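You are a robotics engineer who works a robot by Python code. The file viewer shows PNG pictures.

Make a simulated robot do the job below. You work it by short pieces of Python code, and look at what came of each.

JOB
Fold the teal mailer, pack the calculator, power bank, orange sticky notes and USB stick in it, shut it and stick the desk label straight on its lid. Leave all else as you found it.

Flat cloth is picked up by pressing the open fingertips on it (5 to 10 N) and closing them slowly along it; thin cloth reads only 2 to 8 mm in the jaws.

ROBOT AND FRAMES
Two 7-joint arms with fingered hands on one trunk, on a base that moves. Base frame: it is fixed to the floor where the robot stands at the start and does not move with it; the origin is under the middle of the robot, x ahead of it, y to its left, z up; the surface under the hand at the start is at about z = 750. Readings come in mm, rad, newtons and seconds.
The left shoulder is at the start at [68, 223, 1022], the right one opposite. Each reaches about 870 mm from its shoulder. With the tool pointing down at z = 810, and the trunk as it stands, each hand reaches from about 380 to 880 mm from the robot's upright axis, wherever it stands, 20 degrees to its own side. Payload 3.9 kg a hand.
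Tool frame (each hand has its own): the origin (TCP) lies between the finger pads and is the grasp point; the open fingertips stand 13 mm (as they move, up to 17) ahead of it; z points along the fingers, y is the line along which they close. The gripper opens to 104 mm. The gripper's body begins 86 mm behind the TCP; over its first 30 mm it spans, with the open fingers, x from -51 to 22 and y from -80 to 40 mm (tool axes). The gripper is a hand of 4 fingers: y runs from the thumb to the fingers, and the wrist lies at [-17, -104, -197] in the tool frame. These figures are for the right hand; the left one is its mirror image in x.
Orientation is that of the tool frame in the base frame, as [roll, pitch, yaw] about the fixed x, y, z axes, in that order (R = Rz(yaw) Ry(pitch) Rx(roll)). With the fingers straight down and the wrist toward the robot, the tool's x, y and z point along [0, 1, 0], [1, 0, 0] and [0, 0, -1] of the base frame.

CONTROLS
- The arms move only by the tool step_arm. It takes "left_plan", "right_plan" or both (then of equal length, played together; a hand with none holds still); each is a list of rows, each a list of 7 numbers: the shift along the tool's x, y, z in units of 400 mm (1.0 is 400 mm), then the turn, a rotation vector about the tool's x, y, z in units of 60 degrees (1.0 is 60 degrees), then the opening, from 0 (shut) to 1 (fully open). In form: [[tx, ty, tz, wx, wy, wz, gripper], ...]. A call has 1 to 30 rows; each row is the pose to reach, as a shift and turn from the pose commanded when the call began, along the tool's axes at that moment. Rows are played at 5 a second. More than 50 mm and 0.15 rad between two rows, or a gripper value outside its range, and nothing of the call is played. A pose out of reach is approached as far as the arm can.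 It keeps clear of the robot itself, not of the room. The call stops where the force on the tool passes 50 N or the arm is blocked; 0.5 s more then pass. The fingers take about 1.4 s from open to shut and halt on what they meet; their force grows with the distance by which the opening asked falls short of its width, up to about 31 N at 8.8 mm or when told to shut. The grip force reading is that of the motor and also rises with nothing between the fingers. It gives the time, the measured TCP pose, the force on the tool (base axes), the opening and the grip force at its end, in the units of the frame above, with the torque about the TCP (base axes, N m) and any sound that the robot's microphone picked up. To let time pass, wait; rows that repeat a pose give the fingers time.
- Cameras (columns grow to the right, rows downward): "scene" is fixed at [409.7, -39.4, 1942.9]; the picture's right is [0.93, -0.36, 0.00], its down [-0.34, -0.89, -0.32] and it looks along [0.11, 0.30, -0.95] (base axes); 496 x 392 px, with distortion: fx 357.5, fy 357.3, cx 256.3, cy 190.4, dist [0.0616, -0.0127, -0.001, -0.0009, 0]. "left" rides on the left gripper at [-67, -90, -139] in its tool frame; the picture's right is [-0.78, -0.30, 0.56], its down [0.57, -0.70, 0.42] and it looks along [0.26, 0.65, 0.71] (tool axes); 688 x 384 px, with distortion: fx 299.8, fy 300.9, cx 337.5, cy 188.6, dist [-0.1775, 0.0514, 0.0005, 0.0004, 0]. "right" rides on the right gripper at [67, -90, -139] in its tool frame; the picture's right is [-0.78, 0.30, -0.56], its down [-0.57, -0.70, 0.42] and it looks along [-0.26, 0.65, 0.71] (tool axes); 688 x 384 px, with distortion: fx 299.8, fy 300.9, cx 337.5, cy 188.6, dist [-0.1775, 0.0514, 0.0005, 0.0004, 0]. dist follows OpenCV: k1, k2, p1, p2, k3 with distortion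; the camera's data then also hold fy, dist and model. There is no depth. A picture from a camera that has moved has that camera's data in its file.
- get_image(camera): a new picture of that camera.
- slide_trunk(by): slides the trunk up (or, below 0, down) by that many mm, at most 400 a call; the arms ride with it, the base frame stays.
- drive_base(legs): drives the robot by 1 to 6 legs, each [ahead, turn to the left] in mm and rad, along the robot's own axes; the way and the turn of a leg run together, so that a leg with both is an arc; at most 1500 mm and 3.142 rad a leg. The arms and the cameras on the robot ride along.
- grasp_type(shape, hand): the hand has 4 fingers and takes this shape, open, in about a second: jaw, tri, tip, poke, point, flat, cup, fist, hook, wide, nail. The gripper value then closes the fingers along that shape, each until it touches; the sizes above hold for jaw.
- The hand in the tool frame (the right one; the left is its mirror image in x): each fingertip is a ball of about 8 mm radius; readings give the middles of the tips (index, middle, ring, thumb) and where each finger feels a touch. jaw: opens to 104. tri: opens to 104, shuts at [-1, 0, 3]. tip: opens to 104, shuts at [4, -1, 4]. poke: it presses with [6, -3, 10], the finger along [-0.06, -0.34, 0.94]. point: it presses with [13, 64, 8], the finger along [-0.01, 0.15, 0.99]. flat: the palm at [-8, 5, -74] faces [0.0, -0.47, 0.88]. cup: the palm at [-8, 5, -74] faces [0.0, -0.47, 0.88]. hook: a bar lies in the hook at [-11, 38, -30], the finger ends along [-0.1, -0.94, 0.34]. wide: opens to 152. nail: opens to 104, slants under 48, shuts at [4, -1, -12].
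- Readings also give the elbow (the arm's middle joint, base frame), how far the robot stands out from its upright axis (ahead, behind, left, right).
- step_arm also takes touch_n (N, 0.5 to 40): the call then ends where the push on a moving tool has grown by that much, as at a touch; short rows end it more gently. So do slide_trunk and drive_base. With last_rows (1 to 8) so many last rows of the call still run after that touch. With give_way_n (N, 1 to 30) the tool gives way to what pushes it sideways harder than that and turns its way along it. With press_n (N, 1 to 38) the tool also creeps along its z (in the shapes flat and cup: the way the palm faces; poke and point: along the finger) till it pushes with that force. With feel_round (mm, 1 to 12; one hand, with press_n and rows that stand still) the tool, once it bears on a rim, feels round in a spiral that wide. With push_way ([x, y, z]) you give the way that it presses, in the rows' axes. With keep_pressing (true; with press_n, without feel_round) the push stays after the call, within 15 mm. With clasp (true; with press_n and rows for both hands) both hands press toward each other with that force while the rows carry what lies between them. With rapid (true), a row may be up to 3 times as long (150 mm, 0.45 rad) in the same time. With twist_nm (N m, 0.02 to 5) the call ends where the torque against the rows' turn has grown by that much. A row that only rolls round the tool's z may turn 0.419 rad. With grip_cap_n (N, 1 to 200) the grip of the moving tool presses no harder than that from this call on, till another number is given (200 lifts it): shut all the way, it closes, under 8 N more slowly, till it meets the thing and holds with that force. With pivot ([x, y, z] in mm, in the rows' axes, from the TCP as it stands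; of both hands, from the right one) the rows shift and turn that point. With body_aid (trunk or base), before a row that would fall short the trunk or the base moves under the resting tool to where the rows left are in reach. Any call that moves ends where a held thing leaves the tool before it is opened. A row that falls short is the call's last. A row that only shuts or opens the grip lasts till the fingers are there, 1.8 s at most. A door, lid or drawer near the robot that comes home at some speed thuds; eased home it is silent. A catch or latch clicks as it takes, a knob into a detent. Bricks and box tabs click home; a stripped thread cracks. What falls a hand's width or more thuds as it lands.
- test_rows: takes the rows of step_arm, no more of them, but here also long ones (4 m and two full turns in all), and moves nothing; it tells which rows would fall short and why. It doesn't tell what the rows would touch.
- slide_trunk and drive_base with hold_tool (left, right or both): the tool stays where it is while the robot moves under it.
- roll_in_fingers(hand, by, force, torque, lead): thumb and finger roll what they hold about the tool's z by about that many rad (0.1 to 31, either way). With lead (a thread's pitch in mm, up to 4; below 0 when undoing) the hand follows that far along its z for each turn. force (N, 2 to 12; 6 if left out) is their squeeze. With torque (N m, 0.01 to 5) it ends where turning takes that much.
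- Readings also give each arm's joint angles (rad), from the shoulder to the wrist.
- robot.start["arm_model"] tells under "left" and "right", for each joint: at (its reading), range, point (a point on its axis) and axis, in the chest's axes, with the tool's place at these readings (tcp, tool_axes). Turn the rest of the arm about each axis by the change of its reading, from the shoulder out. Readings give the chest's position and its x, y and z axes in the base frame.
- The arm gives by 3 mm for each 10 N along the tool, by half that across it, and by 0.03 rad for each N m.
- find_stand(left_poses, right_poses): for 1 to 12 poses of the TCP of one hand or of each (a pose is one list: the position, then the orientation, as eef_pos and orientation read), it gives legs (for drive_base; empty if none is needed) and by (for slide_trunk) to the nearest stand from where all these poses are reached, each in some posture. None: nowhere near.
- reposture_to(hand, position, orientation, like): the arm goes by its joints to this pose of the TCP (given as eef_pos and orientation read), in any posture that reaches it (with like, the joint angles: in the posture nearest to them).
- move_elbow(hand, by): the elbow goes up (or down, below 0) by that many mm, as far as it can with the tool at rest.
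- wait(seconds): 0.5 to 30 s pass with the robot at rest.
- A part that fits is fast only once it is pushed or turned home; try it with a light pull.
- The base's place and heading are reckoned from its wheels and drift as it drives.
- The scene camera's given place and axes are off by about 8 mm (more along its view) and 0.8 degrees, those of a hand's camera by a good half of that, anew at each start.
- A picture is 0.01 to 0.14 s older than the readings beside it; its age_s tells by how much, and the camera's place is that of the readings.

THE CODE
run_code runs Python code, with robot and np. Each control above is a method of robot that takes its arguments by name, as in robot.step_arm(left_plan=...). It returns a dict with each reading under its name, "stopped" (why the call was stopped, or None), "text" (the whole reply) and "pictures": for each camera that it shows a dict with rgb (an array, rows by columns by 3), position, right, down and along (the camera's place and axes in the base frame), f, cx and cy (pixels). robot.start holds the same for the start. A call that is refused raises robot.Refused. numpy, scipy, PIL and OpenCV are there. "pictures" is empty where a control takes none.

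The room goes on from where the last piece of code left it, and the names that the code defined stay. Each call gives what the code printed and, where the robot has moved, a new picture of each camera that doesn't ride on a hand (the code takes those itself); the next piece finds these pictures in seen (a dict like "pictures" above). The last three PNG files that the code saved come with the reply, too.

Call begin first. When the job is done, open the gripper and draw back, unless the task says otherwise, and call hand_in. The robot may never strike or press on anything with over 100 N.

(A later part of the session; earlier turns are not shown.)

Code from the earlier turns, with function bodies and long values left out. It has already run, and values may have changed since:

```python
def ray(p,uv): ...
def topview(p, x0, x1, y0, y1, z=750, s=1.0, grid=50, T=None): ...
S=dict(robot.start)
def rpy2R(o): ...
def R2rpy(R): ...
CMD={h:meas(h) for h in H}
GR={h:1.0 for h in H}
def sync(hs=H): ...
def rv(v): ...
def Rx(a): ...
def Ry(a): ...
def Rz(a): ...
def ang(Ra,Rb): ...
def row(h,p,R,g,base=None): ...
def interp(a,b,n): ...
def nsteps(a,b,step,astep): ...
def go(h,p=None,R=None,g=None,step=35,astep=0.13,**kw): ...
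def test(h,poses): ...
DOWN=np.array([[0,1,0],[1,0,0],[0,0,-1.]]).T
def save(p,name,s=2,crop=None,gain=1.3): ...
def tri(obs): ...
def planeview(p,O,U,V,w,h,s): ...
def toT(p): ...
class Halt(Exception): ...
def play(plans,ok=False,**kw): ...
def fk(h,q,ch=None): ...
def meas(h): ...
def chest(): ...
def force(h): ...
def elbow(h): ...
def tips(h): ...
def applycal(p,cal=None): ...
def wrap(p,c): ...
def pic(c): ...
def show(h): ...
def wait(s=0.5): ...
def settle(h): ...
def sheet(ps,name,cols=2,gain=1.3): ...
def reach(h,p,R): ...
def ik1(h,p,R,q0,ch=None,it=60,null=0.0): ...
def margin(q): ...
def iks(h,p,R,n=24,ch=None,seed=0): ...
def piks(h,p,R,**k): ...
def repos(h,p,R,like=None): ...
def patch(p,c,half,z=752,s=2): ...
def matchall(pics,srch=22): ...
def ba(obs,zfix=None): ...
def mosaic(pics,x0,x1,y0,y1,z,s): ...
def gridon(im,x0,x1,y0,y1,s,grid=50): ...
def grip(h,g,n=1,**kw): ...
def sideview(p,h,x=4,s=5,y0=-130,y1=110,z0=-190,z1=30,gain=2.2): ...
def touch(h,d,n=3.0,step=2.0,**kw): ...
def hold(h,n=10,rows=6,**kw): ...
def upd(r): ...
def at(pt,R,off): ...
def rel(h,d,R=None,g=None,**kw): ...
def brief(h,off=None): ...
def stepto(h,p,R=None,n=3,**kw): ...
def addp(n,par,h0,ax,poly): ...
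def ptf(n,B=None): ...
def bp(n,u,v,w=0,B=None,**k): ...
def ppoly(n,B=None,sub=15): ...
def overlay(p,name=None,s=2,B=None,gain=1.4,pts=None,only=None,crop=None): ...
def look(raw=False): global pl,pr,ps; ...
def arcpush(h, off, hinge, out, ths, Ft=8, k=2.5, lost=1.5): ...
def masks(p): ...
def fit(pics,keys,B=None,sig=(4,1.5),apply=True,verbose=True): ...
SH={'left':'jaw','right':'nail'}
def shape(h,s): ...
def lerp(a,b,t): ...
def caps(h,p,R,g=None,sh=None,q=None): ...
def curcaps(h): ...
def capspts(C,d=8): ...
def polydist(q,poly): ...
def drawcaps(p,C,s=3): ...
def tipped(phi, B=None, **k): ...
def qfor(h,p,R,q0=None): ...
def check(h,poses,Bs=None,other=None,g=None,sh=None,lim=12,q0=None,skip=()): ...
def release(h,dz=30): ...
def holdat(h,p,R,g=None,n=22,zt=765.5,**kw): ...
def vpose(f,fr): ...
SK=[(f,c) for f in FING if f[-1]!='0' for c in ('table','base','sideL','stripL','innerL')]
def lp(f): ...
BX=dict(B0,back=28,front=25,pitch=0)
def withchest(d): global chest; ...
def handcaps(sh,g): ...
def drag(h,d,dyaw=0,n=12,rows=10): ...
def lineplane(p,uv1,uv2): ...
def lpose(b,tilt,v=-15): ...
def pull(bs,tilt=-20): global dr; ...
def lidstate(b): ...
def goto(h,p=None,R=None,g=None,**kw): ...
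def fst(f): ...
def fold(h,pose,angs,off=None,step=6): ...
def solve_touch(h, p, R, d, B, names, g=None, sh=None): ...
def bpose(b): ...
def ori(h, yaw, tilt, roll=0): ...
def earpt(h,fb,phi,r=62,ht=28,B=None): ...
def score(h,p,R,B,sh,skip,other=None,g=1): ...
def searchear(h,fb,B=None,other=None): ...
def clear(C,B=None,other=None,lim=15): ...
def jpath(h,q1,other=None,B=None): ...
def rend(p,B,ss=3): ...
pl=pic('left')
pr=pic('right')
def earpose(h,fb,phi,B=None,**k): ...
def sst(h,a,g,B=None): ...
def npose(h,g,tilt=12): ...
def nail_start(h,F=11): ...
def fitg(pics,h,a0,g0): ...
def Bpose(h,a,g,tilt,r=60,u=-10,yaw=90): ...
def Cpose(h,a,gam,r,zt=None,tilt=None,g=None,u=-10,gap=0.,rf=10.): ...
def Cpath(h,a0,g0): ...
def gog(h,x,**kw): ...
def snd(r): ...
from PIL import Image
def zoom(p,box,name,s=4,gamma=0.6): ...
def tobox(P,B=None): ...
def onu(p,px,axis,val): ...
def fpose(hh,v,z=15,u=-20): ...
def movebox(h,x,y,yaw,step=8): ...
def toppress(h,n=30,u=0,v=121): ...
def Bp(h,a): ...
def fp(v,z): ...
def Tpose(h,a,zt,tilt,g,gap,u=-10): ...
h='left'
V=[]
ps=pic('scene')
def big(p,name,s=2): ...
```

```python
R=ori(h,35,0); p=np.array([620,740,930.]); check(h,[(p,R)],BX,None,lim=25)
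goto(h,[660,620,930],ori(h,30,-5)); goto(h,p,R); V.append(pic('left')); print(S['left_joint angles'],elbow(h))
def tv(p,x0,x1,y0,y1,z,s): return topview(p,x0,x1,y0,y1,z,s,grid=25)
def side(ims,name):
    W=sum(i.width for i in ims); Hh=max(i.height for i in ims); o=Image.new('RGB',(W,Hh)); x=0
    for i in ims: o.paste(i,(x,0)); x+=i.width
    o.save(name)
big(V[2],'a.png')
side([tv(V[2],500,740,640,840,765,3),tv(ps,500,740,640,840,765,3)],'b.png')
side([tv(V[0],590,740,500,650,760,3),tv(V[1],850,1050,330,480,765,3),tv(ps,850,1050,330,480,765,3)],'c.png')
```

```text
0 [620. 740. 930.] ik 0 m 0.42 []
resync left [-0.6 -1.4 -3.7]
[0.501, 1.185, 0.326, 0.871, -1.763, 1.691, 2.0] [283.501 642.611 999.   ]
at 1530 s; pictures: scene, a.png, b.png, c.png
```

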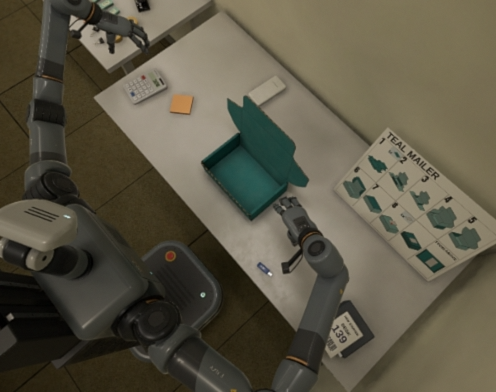

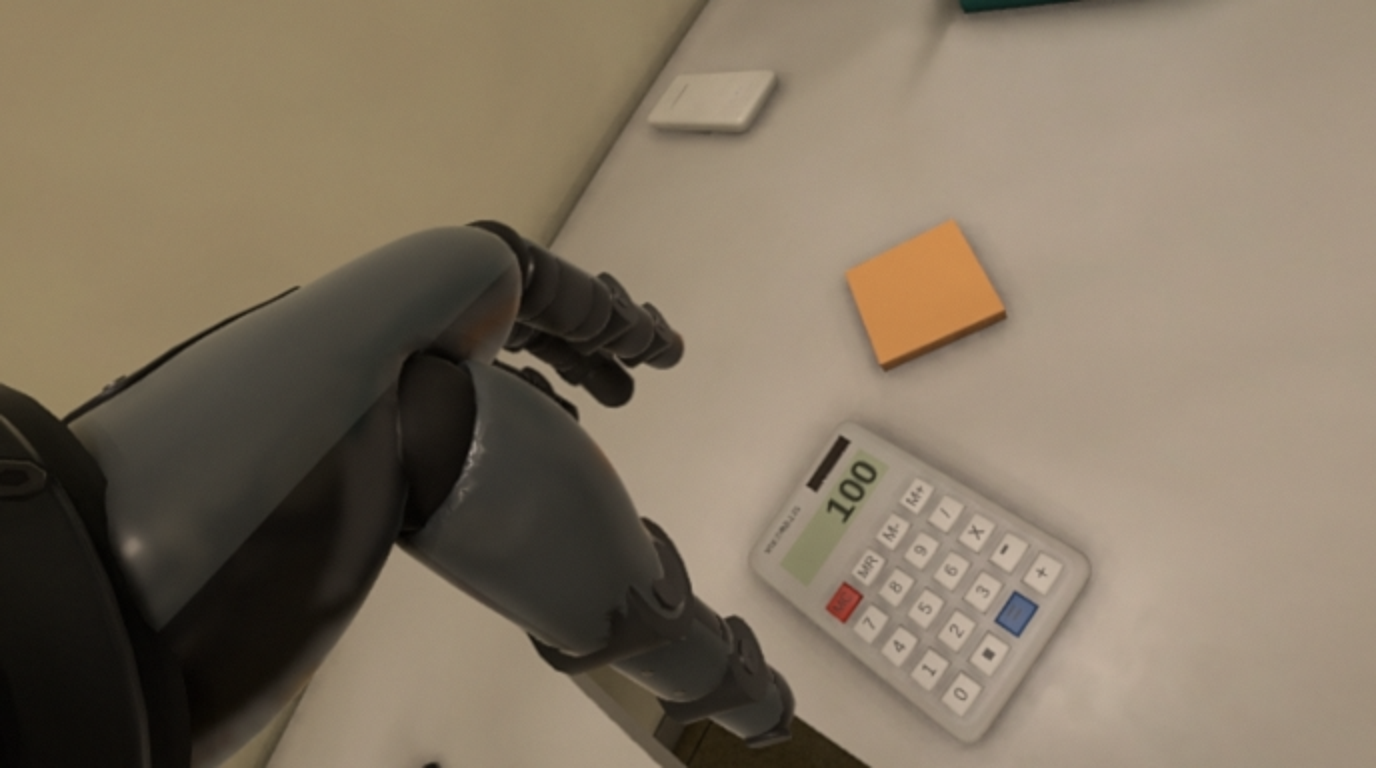

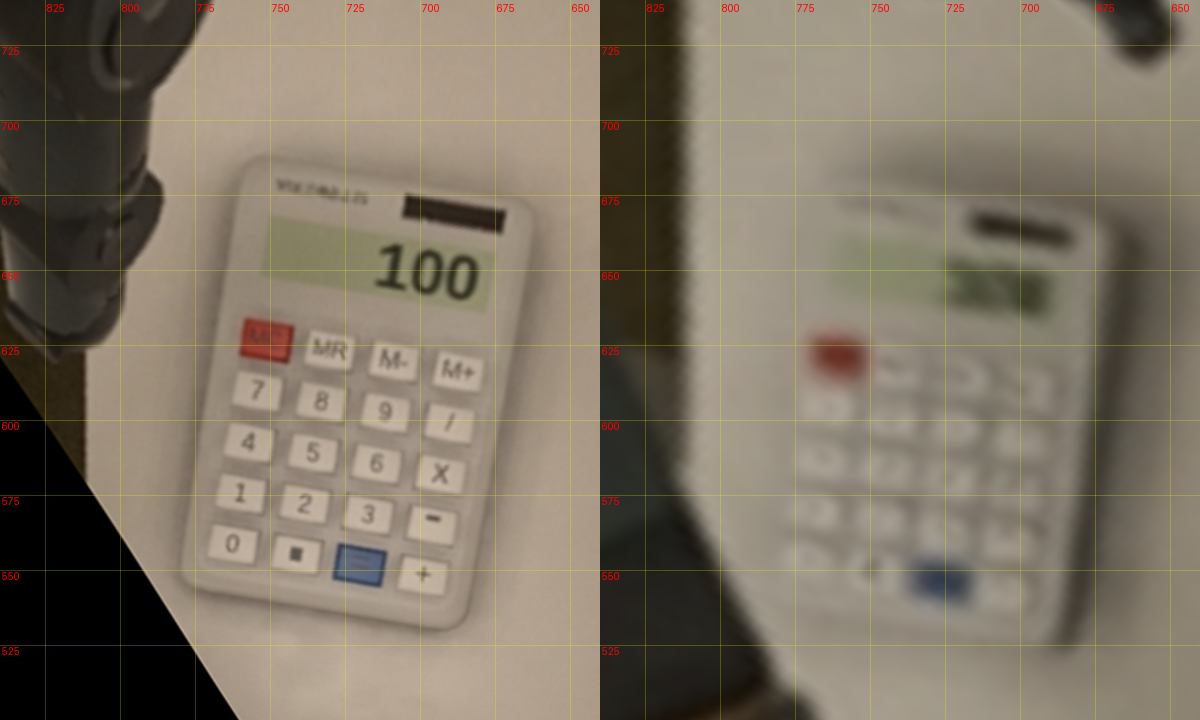

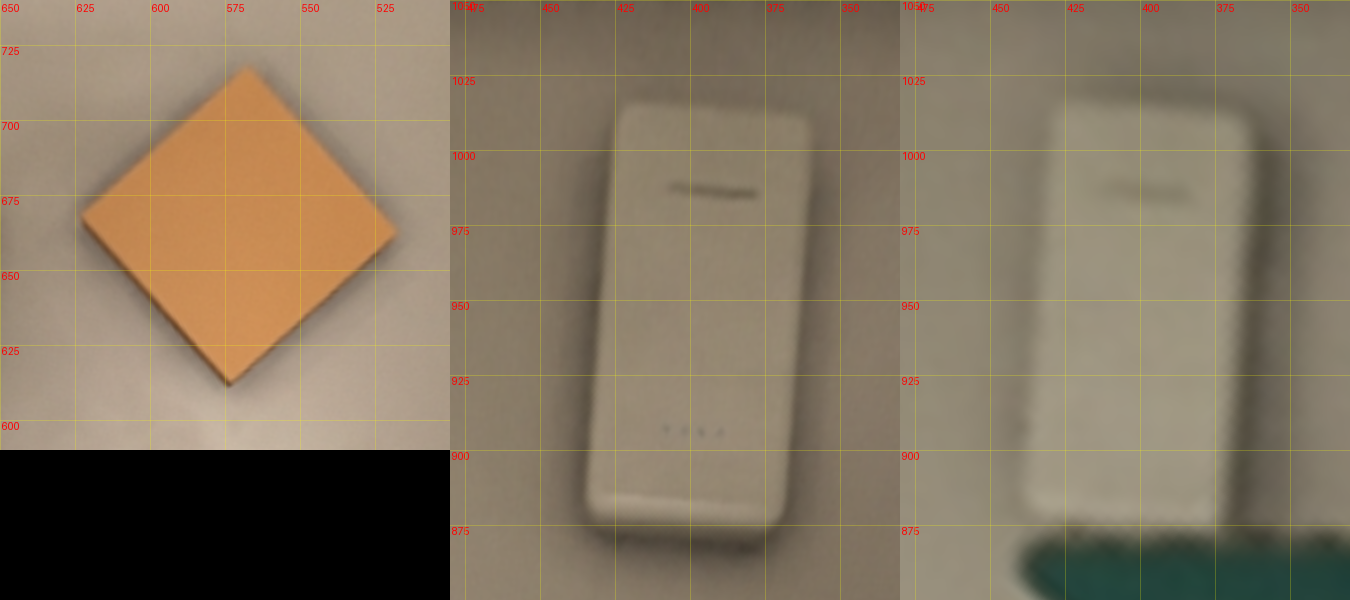

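```python
def Ryaw(yaw,tilt=0): return Rz(yaw)@Ry(-tilt)@DOWN   # yaw = direction thumb->fingers in frame T
print(S['robot x, y, heading'],S['chest position'],elbow('left'))
for nm,p,yaws in [('calc',[608,723,765],[-99.3,80.7]),('bank',[948,397,762],[-94.3,85.7]),('notes',[665,571,762],[-47.7,-137.7,42.3]),('boxR',[646,136,768],[-90,-80]),('boxL',[650,236,768],[-90])]:
    for y in yaws:
        print(nm,y,test('left',[(np.array(p,float),Ryaw(y))]).split('\n')[0][:330])
```

```text
[44.5, 174.8, 0.376] [38.8, 178.7, 1060.2] [283.501 642.611 999.   ]
calc -99.3 left hand would fall short: row 1 (row 1: joint 4 at its end (1 is at the shoulder); short by 39.0 mm and 0.262 rad; the last pose is in reach with the trunk moved by -50.0 mm; with body_aid the robot looks for a place from which the rows are in reach)
calc 80.7 left hand would fall short: row 1 (row 1: joint 2, 7 at its end (1 is at the shoulder); short by 59.0 mm and 0.733 rad; another posture of the arm reaches the last pose; with body_aid the robot looks for a place from which the rows are in reach)
bank -94.3 left hand would fall short: row 1 (row 1: joint 4 at its end (1 is at the shoulder); short by 268.0 mm and 0.559 rad; no clear posture reaches the last pose from here; it does with the base 300.0 mm ahead and 0.0 to the left; with body_aid the robot looks for a place from which the rows are in reach)
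bank 85.7 left hand would fall short: row 1 (row 1: joint 5, 7 at its end (1 is at the shoulder); short by 291.0 mm and 1.222 rad; no clear posture reaches the last pose from here; it does with the base 200.0 mm ahead and 0.0 to the left; with body_aid the robot looks for a place from which the rows are in reach)
notes -47.7 every row is in reach
notes -137.7 every row is in reach
notes 42.3 left hand would fall short: row 1 (row 1: joint 5, 7 at its end (1 is at the shoulder); short by 65.0 mm and 0.384 rad; another posture of the arm reaches the last pose; with body_aid the robot looks for a place from which the rows are in reach)
boxR -90 every row is in reach
boxR -80 every row is in reach
boxL -90 every row is in reach
at 1533 s; pictures: scene
```

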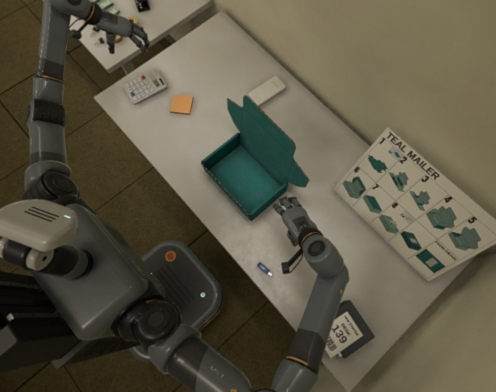

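```python
goto('right',[560,-90,1010],ori('right',65,10))
goto('left',[620,660,960],Ryaw(-60))
upd(robot.slide_trunk(by=-80)); sync(); show('left'); show('right')
Rc=Ryaw(-99.3)
for z in (860,800,765):
    print(z,test('left',[(np.array([600,723,z],float),Rc)]).split('\n')[0][:300])
check('left',[(np.array([608,723,z],float),Rc) for z in (860,800,765)],BX,None,g=0.85,sh='wide',lim=40)
```

```text
left t 1541.0 pos [619.1 661.7 881.8] err [0. 0. 0.] aerr 0.000 F [-1.1 -0.3  0.7] w 98.3 gf 0.0 elb [298. 638. 930.]
right t 1541.0 pos [559.2 -88.1 932.1] err [0. 0. 0.] aerr 0.000 F [-0.6  0.1  0.2] w 95.8 gf 0.0 elb [ 195. -339. 1087.]
860 every row is in reach
800 every row is in reach
765 every row is in reach
0 [608. 723. 860.] ik 112 m 0.00 []
1 [608. 723. 800.] ik 86 m 0.00 []
2 [608. 723. 765.] ik 66 m 0.00 [(18, 'index2', 'table'), (18, 'middle2', 'table'), (18, 'ring2', 'table'), (19, 'thumb2', 'table'), (28, 'index1', 'table'), (28, 'middle1', 'table'), (28, 'ring1', 'table')]
at 1541 s; pictures: scene
```

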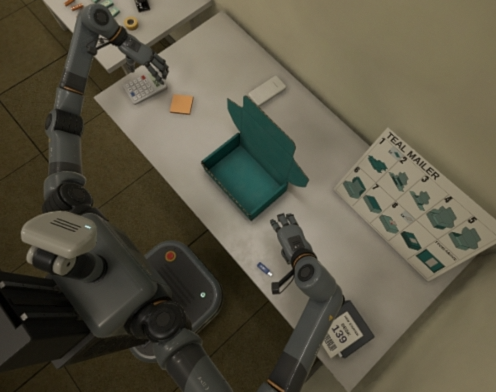

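```python
h='left'
upd(robot.move_elbow(hand=h,by=90)); show(h); print(S['left_joint angles'])
shape(h,'wide'); sync([h]); print(S['left_fingertips'])
goto(h,[602,715,860],Rc,0.82); show(h); print(S['left_joint angles'],S['left_fingertips'],S['left_grip_width'])
pl=pic('left'); big(pl,'a.png')
tv(pl,500,740,620,840,770,3).save('b.png')
print(clear(curcaps('left'),BX,None,60)[:6])
```

```text
left t 1545.0 pos [619.6 662.  882. ] err [0.5 0.4 0.2] aerr 0.000 F [ 0.3 -0.3  0.6] w 98.3 gf 0.1 elb [ 261.  655. 1014.]
[0.784, 1.6, -0.735, 1.016, -0.846, 1.534, 1.726]
[[-14.9, 82.5, -13.4], [10.9, 81.5, -10.8], [36.5, 78.9, -12.5], [0.1, -82.9, -12.6]]
left t 1549.8 pos [600.7 715.5 861.1] err [-1.3  0.5  1.1] aerr 0.005 F [-0.1  0.1  0.7] w 124.8 gf 0.1 elb [ 366.  604. 1032.]
[1.494, 1.269, -2.3, 0.332, -0.195, 2.016, 0.707] [[-13.2, 69.2, -4.0], [10.7, 70.2, -2.1], [36.1, 70.0, -6.0], [0.5, -69.7, -4.3]] 124.8
[]
at 1550 s; pictures: scene, a.png, b.png
```

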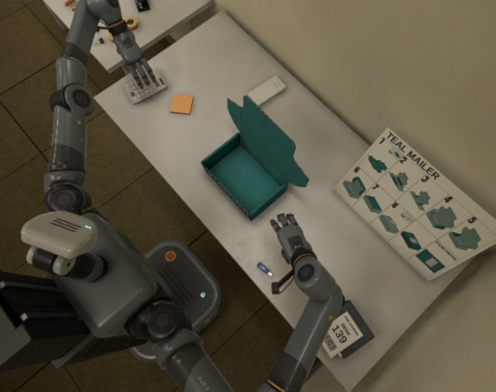

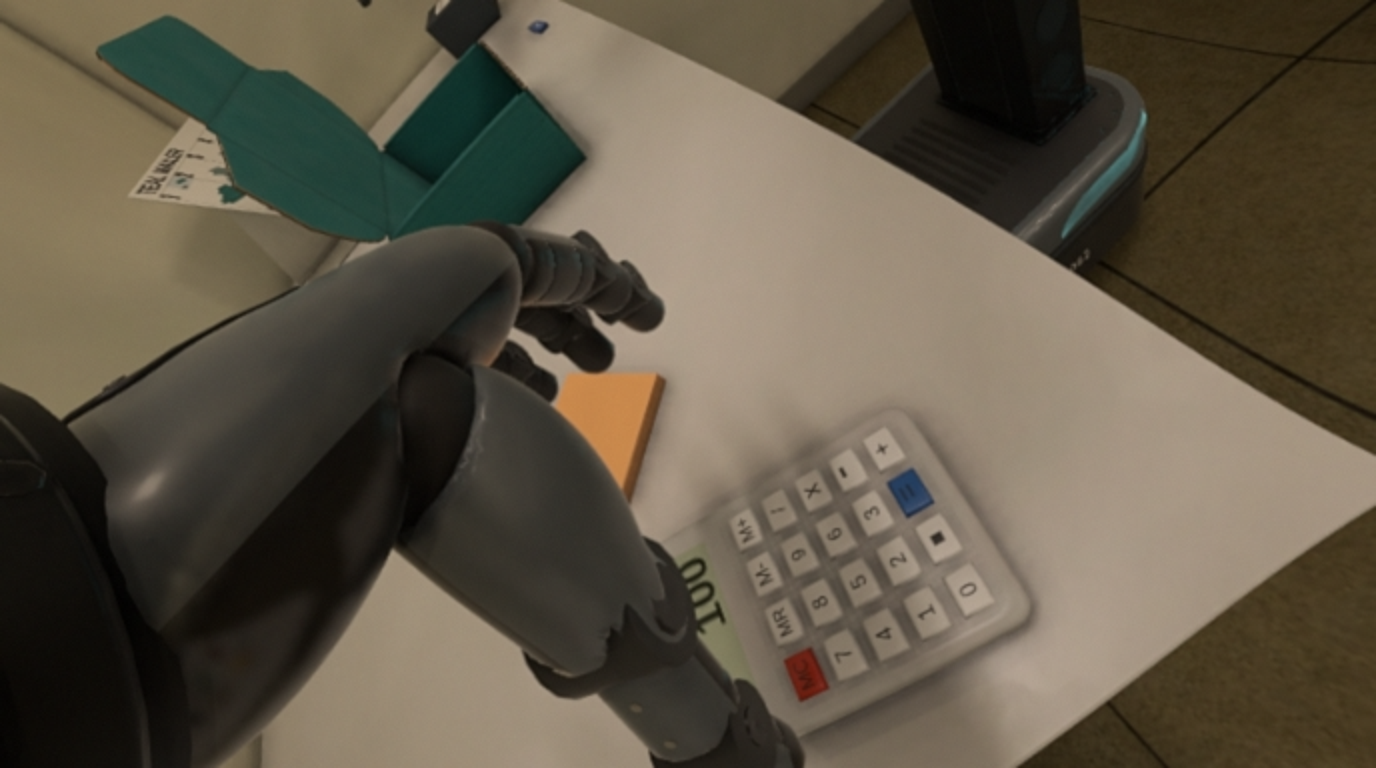

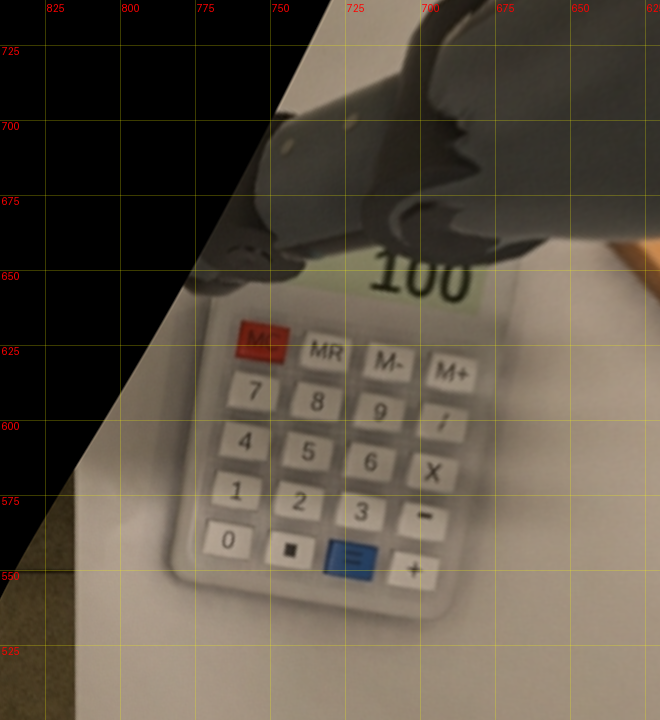

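```python
def tri2(p1,u1,p2,u2):
    A=np.zeros((3,3)); b=np.zeros(3)
    for p,u in((p1,u1),(p2,u2)):
        d=ray(p,[u])[0]; M=np.eye(3)-np.outer(d,d); A+=M; b+=M@p['position']
    X=np.linalg.solve(A,b); d=ray(p1,[u1])[0]; e=(X-p1['position']); return X.round(1),round(float(np.linalg.norm(e-d*(e@d))),1)
for n,a,b in [('5',(926,608),(858,583)),('0',(961,694),(969,590)),('+',(1043,573),(882,448)),('MC',(844,602),(806,674)),('M+',(916,495),(746,528))]:
    print(n,tri2(V[2],np.array(a)/2-0.25,pl,np.array(b)/2-0.25))
for n,a,b in [('c1',(812,428),(847,274)),('c2',(941,388),(953,220)),('c3',(982,524),(1005,311)),('c4',(837,557),(882,364))]:
    print(n,tri2(V[0],np.array(a)/2-0.25,V[2],np.array(b)/2-0.25))
```

```text
5 (array([590.4, 735.3, 761.7]), 0.9)
0 (array([559.8, 762.7, 760.3]), 0.5)
+ (array([549. , 698.3, 761.9]), 0.9)
MC (array([627.5, 751.2, 763.2]), 0.4)
M+ (array([615.9, 687.5, 766.5]), 0.1)
c1 (array([717.2, 567.4, 758.3]), 0.2)
c2 (array([661.3, 518.9, 761.1]), 0.1)
c3 (array([612.7, 572.4, 757.2]), 0.1)
c4 (array([667.8, 622. , 758.7]), 0.2)
at 1550 s; pictures: none, as the robot has not moved
```

```python
print(robot.start['arm_model']['left'] if False else [j['range'] for j in robot.start['arm_model']['left']['joints']] if 'joints' in robot.start['arm_model']['left'] else robot.start['arm_model']['left'])
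for yaw in (0,-10):
    print(yaw); piks('left',np.array([645,178,768.]),Ryaw(yaw))
path=[(np.array([602,715,880.]),Rc),(np.array([600,560,900.]),Ryaw(-60)),(np.array([600,400,900.]),Ryaw(-35)),(np.array([630,178,900.]),Ryaw(-8)),(np.array([645,178,770.]),Ryaw(-8))]
print(test('left',path))
```

```text
{'at': [-0.11938, 0.95574, 0.84474, 2.40821, 1.28352, -1.86907, 0.31974], 'range': [[-1.15192, 2.96706], [-0.40143, 2.56563], [-2.56563, 2.56563], [0.03491, 2.51327], [-2.86234, 2.86234], [-2.00713, 2.00713], [-3.00197, 3.00197]], 'point': [[69.9, 153.4, 0.1], [67.4, 222.9, 0.2], [59.2, 293.6, -49.3], [61.4, 472.2, -149.1], [135.0, 465.7, -63.6], [277.4, 454.5, 129.0], [310.5, 454.5, 85.1]], 'axis': [[0.0, -0.9553, -0.2956], [0.9929, 0.0352, -0.1137], [0.0944, -0.8152, 0.5714], [0.6943, -0.3575, -0.6246], [-0.5477, 0.3006, -0.7808], [-0.251, -0.9493, -0.1894], [-0.602, -0.0001, 0.7985]], 'slides': [False, False, False, False, False, False, False], 'tcp': [381.9, 437.7, -67.5], 'tool_axes': [[-0.0001, 1.0, 0.0001], [1.0, 0.0001, 0.0003], [0.0003, 0.0001, -1.0]]}
0
[ 1.78  0.9  -1.66  1.81 -1.96  1.1  -1.71] m 0.70 elb [ 434.  495. 1091.] wr [541. 195. 965.]
[ 0.98  0.72 -1.04  2.09  0.6  -1.62  1.36] m 0.39 elb [417. 512. 882.] wr [541. 195. 965.]
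[ 0.56  0.14 -0.62  1.96  0.01 -1.83  0.78] m 0.18 elb [348. 387. 748.] wr [541. 195. 965.]
-10
[ 1.73  0.96 -1.63  1.83 -1.95  0.99 -1.92] m 0.69 elb [ 428.  512. 1083.] wr [545. 213. 965.]
[ 1.02  0.82 -1.08  2.12  0.68 -1.46  1.24] m 0.40 elb [413. 532. 903.] wr [545. 213. 965.]
[ 0.37 -0.4  -0.02  2.02  2.81  1.71  2.94] m 0.00 elb [282. 259. 739.] wr [545. 213. 964.]
left hand would fall short: row 4, 5 (row 4: joint 3, 7 at its end (1 is at the shoulder); short by 191.0 mm and 0.419 rad; another posture of the arm reaches the last pose; with body_aid the robot looks for a place from which the rows are in reach)
left fingertips at the last pose, as now bent (base frame): [[612.0, 395.0, 774.0], [607.0, 418.0, 772.0], [602.0, 443.0, 776.0], [473.0, 377.0, 774.0]]
at 1552 s; pictures: scene
```

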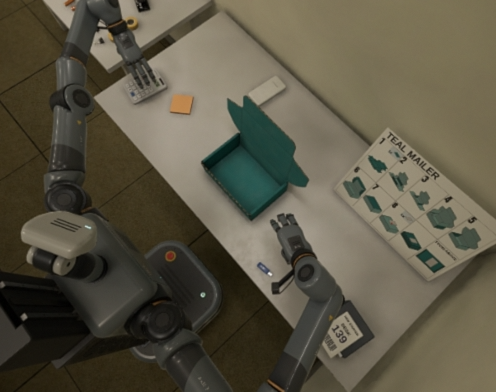

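```python
Rc=Ryaw(80.7)
o=piks('left',np.array([614.5,719,765.]),Rc)
print(); o2=piks('left',np.array([560,600,1000.]),Ryaw(45))
for yaw in (90,75): print('bank place',yaw); piks('left',np.array([645,178,785.]),Ryaw(yaw))
```

```text
[ 1.28  1.71 -1.46  1.52 -1.96  1.33 -1.55] m 0.67 elb [ 254.  650. 1059.] wr [581. 619. 962.]
[ 0.57  1.65 -0.78  1.84  0.99 -1.48  1.87] m 0.52 elb [ 235.  662. 1009.] wr [581. 619. 962.]
[ 0.95 -0.06  1.05  1.52 -1.07 -1.43  0.46] m 0.34 elb [419. 352. 820.] wr [581. 619. 962.]
[-0.85  2.34  0.34  1.76  1.4  -1.04  2.02] m 0.22 elb [ 271.  599. 1129.] wr [581. 619. 962.]
[ 0.41  0.52  0.6   1.72  2.86  1.87 -2.49] m 0.00 elb [305. 528. 769.] wr [581. 619. 961.]

[ 1.5   2.02 -1.06  1.85 -1.66  1.56 -2.2 ] m 0.45 elb [ 165.  646. 1098.] wr [ 474.  538. 1197.]
[-0.28  1.83  0.8   1.74 -1.75  1.66 -2.21] m 0.35 elb [ 179.  655. 1069.] wr [ 474.  538. 1197.]
[ 0.9   2.17 -0.56  2.2   1.59 -1.42  1.3 ] m 0.31 elb [ 139.  626. 1130.] wr [ 474.  538. 1197.]
[-0.29  1.78  0.76  2.12  1.38 -1.7   1.27] m 0.31 elb [ 175.  659. 1055.] wr [ 474.  538. 1197.]
[ 1.86 -0.24  1.42  1.85 -1.5  -1.51 -0.5 ] m 0.16 elb [ 439.  234. 1043.] wr [ 474.  538. 1197.]
[ 1.96 -0.29  1.54  2.24  1.63  1.43  2.29] m 0.11 elb [ 425.  217. 1060.] wr [ 474.  538. 1197.]
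bank place 90
[ 1.98  0.39 -1.95  1.15 -1.26  1.72 -0.64] m 0.28 elb [ 456.  342. 1107.] wr [628.  74. 982.]
[ 2.13  0.36 -2.    1.52  2.06 -1.59  2.82] m 0.18 elb [ 437.  322. 1142.] wr [628.  74. 982.]
bank place 75
[ 2.    0.45 -1.92  1.29 -1.39  1.64 -0.78] m 0.37 elb [ 453.  358. 1118.] wr [602.  81. 982.]
at 1552 s; pictures: none, as the robot has not moved
```

```python
goto(h,[590,680,900],Ryaw(-85)); goto(h,[560,600,1000],Ryaw(-45)); print(S['left_joint angles'])
q1=o2[0][0]; print(jpath('left',q1,curcaps('right'),BX))
q0=np.array(S['left_joint angles'])
print([fk('left',q0+(q1-q0)*t)[0].round() for t in np.linspace(0,1,7)])
repos('left',[560,600,1000],Ryaw(45),q1)
goto(h,[610,715,860],Rc,0.82); show(h); print(S['left_joint angles'])
pl=pic('left'); big(pl,'a.png'); tv(pl,500,740,620,840,762,3).save('b.png')
```

```text
[2.04, 2.004, -1.864, 1.477, -0.824, 1.414, 2.192]
[]
[array([561., 601., 998.]), array([573., 625., 991.]), array([ 593.,  633., 1000.]), array([ 607.,  620., 1011.]), array([ 605.,  598., 1013.]), array([ 587.,  588., 1005.]), array([ 561.,  601., 1001.])]
left t 1562.9 pos [559.9 599.7 999.4] err [-0.1 -0.3 -0.6] aerr 0.001 F [-0.7 -0.6  0. ] w 124.4 gf 0.1 elb [ 166.  643. 1095.]
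  q [1.489, 2.032, -1.061, 1.852, -1.662, 1.555, -2.192]
left t 1565.3 pos [610.5 714.6 861. ] err [ 0.5 -0.4  1. ] aerr 0.005 F [-0.4 -0.8 -0.4] w 124.4 gf 0.1 elb [ 233.  647. 1071.]
[1.258, 1.782, -1.203, 1.531, -1.937, 1.532, -1.691]
at 1566 s; pictures: scene, a.png, b.png
```

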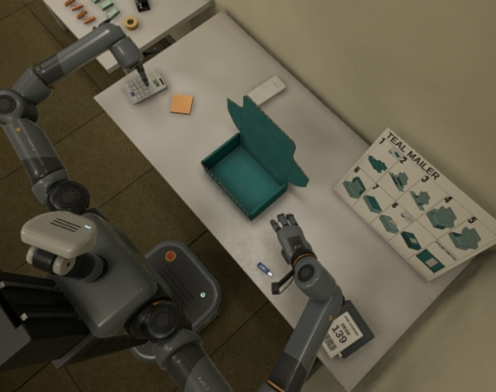

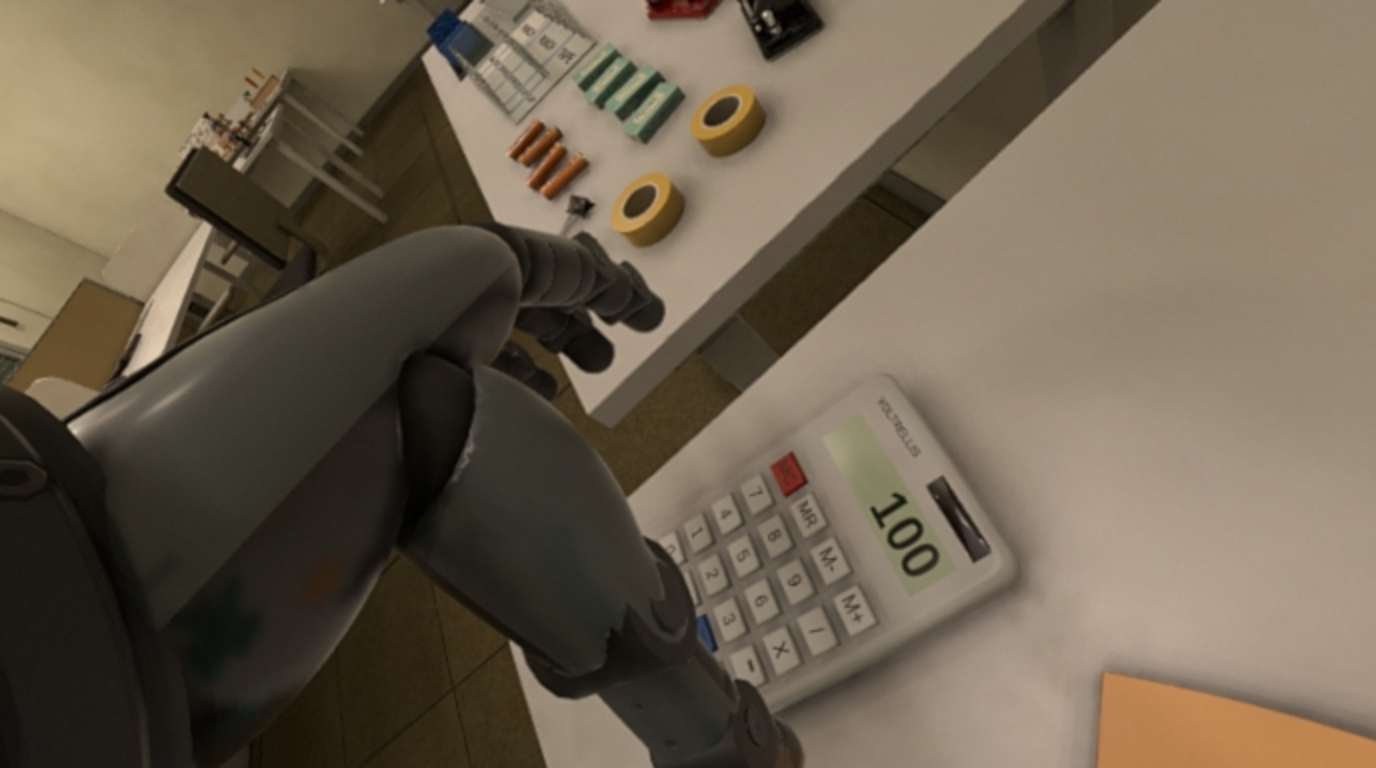

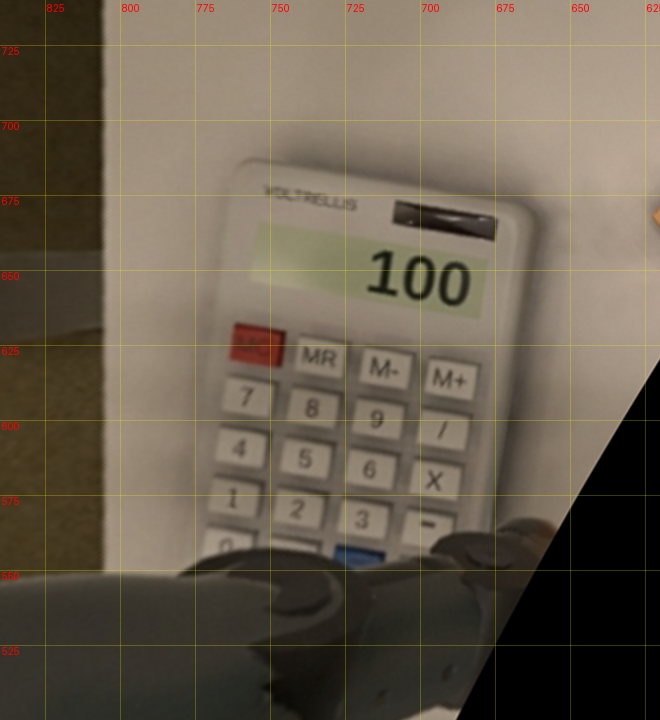

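```python
goto(h,[613.5,721,790],Rc,0.77,step=20); print(S['left_fingertips'],S['left_grip_width'])
goto(h,[613.5,721,772],step=8)
touch(h,[0,0,-22],n=2.5,step=1.0,verbose=False); brief(h); print(S['left_fingertips'])
stepto(h,CMD[h][0]+[0,0,3.5])
grip(h,0.5,3,grip_cap_n=20,verbose=False); wait(0.5); show(h); print(S['left_fingertips'],S.get('left_touch'))
pl=pic('left'); big(pl,'a.png')
```

```text
[[-12.9, 64.9, -1.2], [11.1, 66.0, 0.7], [35.4, 66.2, -3.4], [0.4, -68.2, -3.4]] 117.1
STOPPED: stopped in row 17 (left hand): the force on the tool changed by as much as was asked; the commanded pose now lies on the row's line, as far along as the tool got
   [614.7 720.6 758.8] F [-0.   0.4  0.9] tips [-12.9, 64.9, -1.2] [0.4, -68.2, -3.4] touch [None, [11.2, 69.8, 8.4], None, None]
[[-12.9, 64.9, -1.2], [11.0, 66.1, -0.5], [35.4, 66.2, -3.4], [0.4, -68.2, -3.4]]
left t 1578.0 pos [613.1 720.3 762.6] err [-1.6 -0.3  0.3] aerr 0.007 F [ 1.2 -0.1  2.2] w 94.9 gf 19.9 elb [ 252.  654. 1052.]
[[-11.6, 54.7, 3.5], [10.8, 53.7, 4.0], [34.0, 54.0, -0.5], [0.1, -59.4, 1.5]] [[-10.8, 47.7, -4.9], [10.9, 48.1, 3.2], [33.6, 49.3, 0.7], [0.3, -51.9, -2.4]]
at 1578 s; pictures: scene, a.png
```

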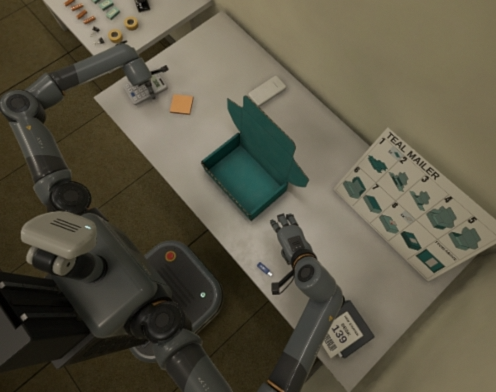

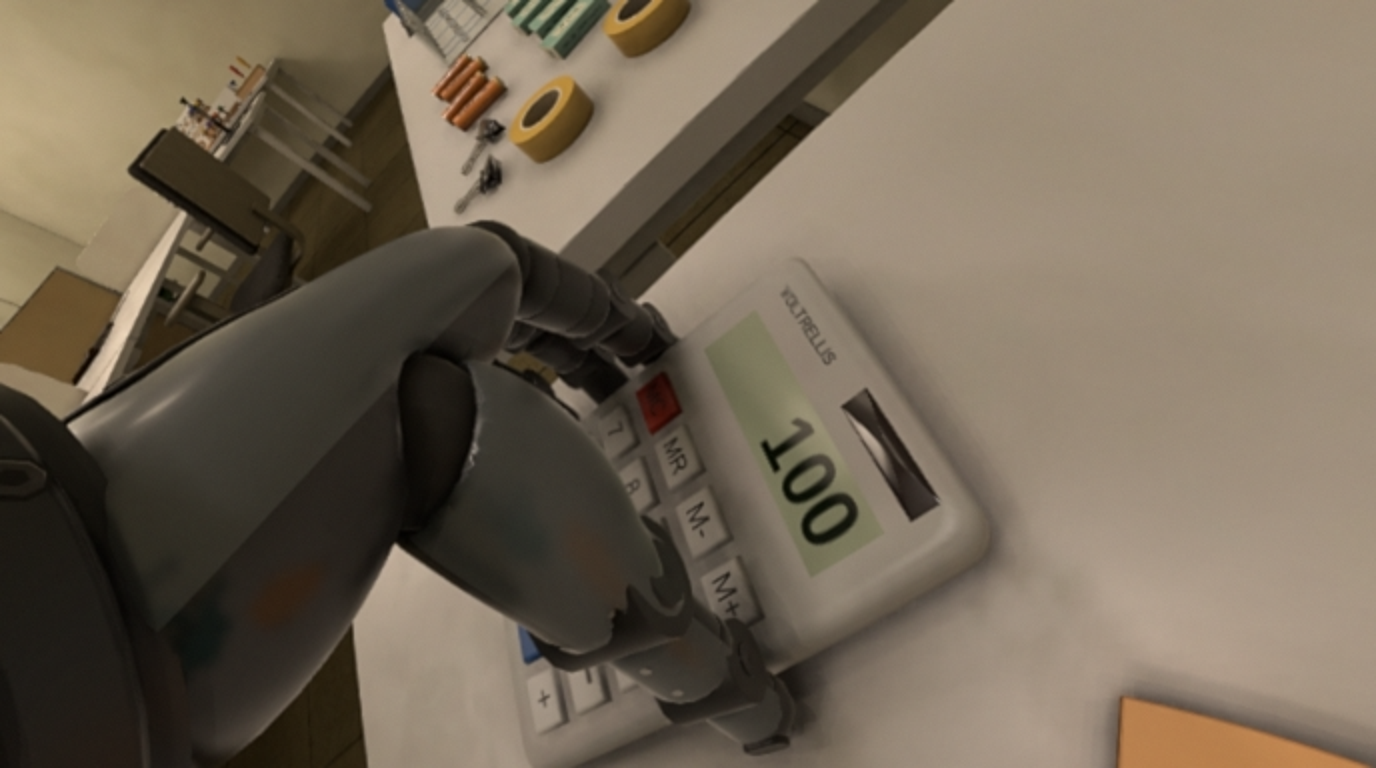

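```python
pg=meas(h)[0].copy()
rel(h,[0,0,20],step=5,verbose=False); wait(0.7); show(h); print(S.get('left_touch'))
Rb=Ryaw(BX['yaw']); pb=bp('base',6,-5,0)+[0,0,pg[2]-750]
path=[(np.array([605,700,880.]),Rc),(np.array([590,500,885.]),Ryaw(40)),(np.array([605,300,885.]),Ryaw(8)),(np.r_[pb[:2]-[12,0],880],Rb),(np.r_[pb[:2],830],Rb),(pb,Rb)]
print(test(h,path).split('\n')[0])
check(h,path,BX,curcaps('right'),g=0.68,sh='wide',lim=20,skip=SK)
if abs(S['left_grip_width']-95)<4:
    for p,R in path[:4]: go(h,p,R,step=22,astep=0.09,verbose=False)
    wait(0.5); show(h); print(S.get('left_touch'))
look()
```

```text
left t 1582.3 pos [613.9 720.8 781.5] err [-0.7  0.3 -0.8] aerr 0.004 F [ 0.8  0.9 -1.7] w 98.1 gf 19.7 elb [ 249.  648. 1055.]
[[-12.5, 48.6, -4.0], [11.3, 49.0, 4.0], [33.3, 49.2, 0.9], [0.2, -50.6, -3.3]]
every row is in reach
0 [605. 700. 880.] ik 0 m 0.41 []
1 [590. 500. 885.] ik 0 m 0.45 []
2 [605. 300. 885.] ik 0 m 0.44 []
3 [634. 173. 880.] ik 0 m 0.65 [(9, 'index1', 'lid'), (9, 'middle1', 'lid'), (9, 'ring1', 'lid'), (10, 'index2', 'lid'), (10, 'middle2', 'lid'), (10, 'ring2', 'lid')]
4 [646. 173. 830.] ik 0 m 0.71 [(-8, 'index1', 'lid'), (-8, 'middle1', 'lid'), (-8, 'ring1', 'lid'), (-7, 'index2', 'lid'), (-7, 'middle2', 'lid'), (-7, 'ring2', 'lid'), (7, 'index0', 'lid')]
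5 [646. 173. 765.] ik 0 m 0.71 [(-9, 'index1', 'back'), (-9, 'middle1', 'back'), (-9, 'ring1', 'back'), (-8, 'index2', 'back'), (-8, 'middle2', 'back'), (-8, 'ring2', 'back'), (2, 'index0', 'back')]
left t 1592.1 pos [634.1 171.8 877.6] err [-0.1 -1.2 -2.4] aerr 0.004 F [-0.7 -0.3 -1. ] w 94.4 gf 19.9 elb [ 434.  518. 1053.]
[[-11.6, 49.8, -4.2], [10.5, 48.8, 3.8], [33.7, 49.0, 0.5], [-1.1, -50.8, -0.7]]
at 1593 s; pictures: scene, a.png, b.png, c.png
```

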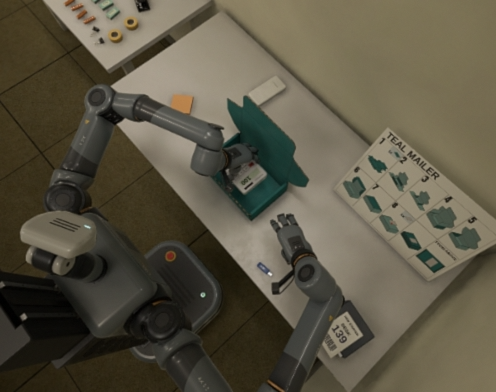

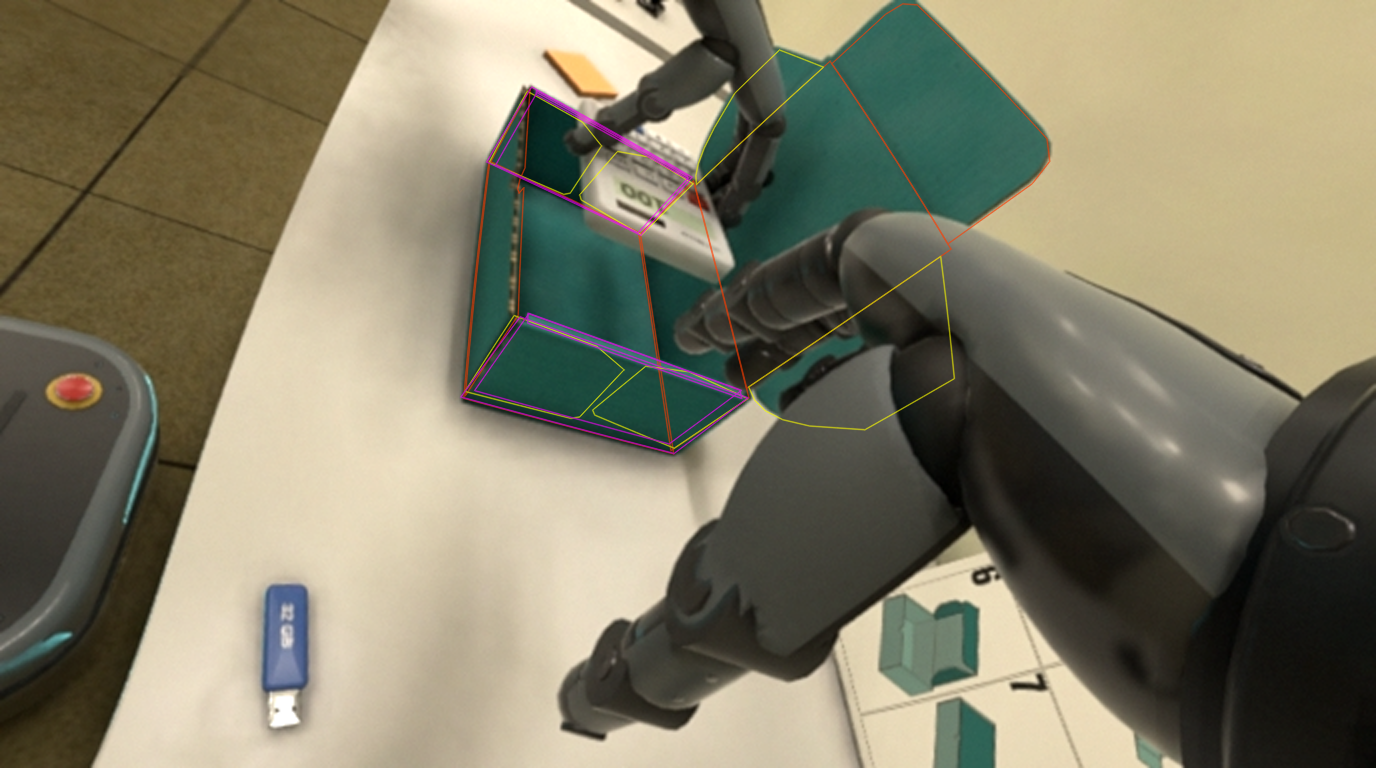

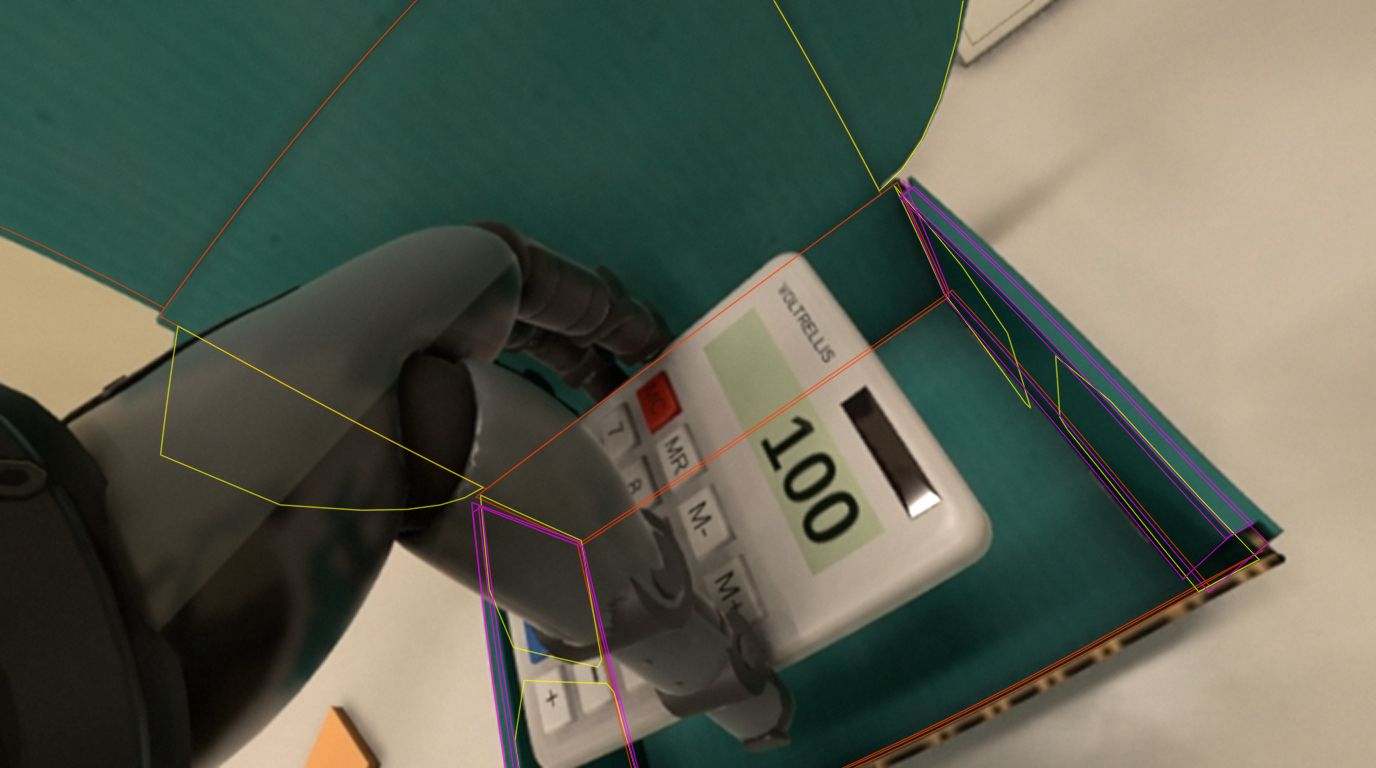

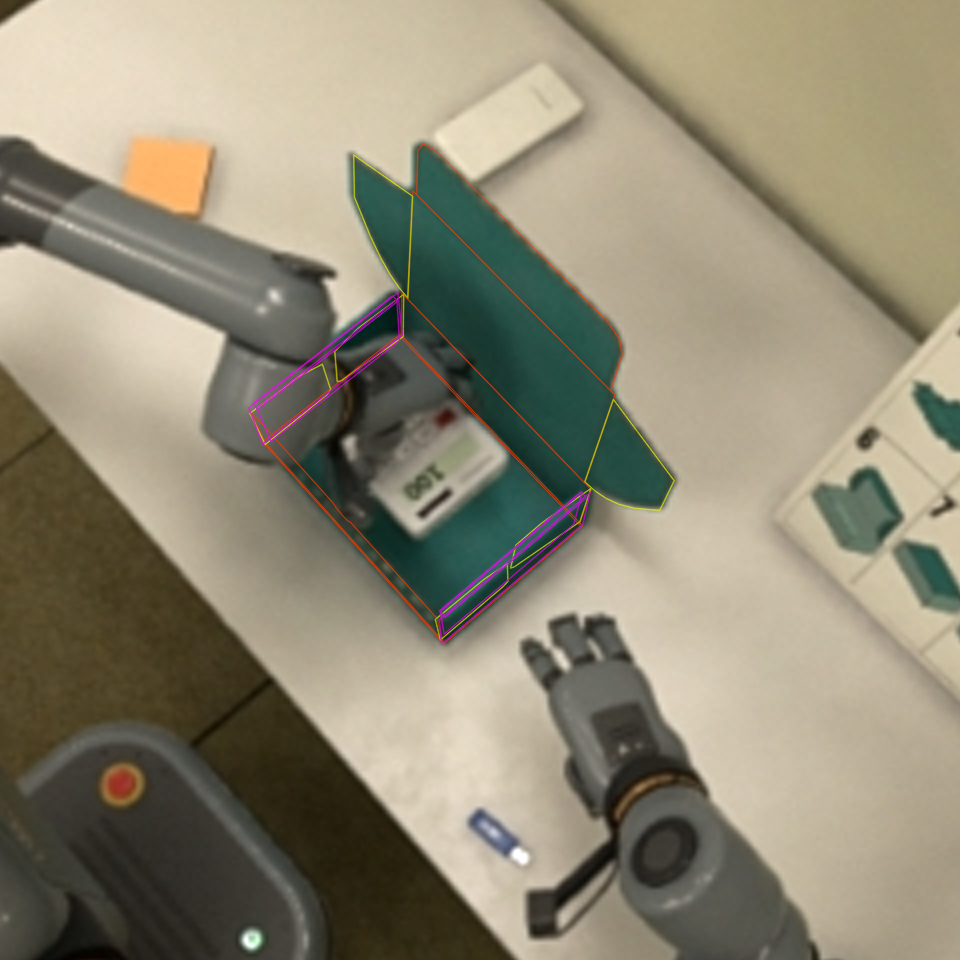

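```python
import inspect
print(meas('left'), meas('right'), CMD, GR, SH)
print(BX)
look()
```

```text
(array([634.125, 171.805, 877.6  ]), array([[ 0.005,  1.   ,  0.001],
       [ 1.   , -0.005, -0.004],
       [-0.004,  0.001, -1.   ]])) (array([558.854, -89.481, 931.4  ]), array([[-0.908,  0.413,  0.07 ],
       [ 0.419,  0.895,  0.152],
       [ 0.   ,  0.168, -0.986]])) {'left': (array([634.183, 172.979, 880.   ]), array([[ 0.003,  1.   , -0.   ],
       [ 1.   , -0.003,  0.   ],
       [-0.   ,  0.   , -1.   ]])), 'right': (array([559.157, -88.1  , 932.1  ]), array([[-0.908,  0.413,  0.071],
       [ 0.419,  0.895,  0.152],
       [-0.001,  0.168, -0.986]]))} {'left': 0.5, 'right': 1.0} {'left': 'wide', 'right': 'jaw'}
{'x': 640.2, 'y': 178, 'yaw': -0.2, 'z': 752.5, 'front': np.float64(87.53364819218577), 'back': np.float64(86.00452644791213), 'lid': np.float64(-1.1512173109631687), 'tuck': 1, 'earFL': 90, 'earBL': 89, 'sideL': 90, 'stripL': 90, 'innerL': 90, 'dustL': 0.0, 'earFR': np.float64(89.54692620556055), 'earBR': np.float64(94.73693902620748), 'sideR': 90, 'stripR': 90, 'innerR': 90, 'dustR': 0.0, 'pitch': 0}
at 1595 s; pictures: a.png, b.png, c.png
```

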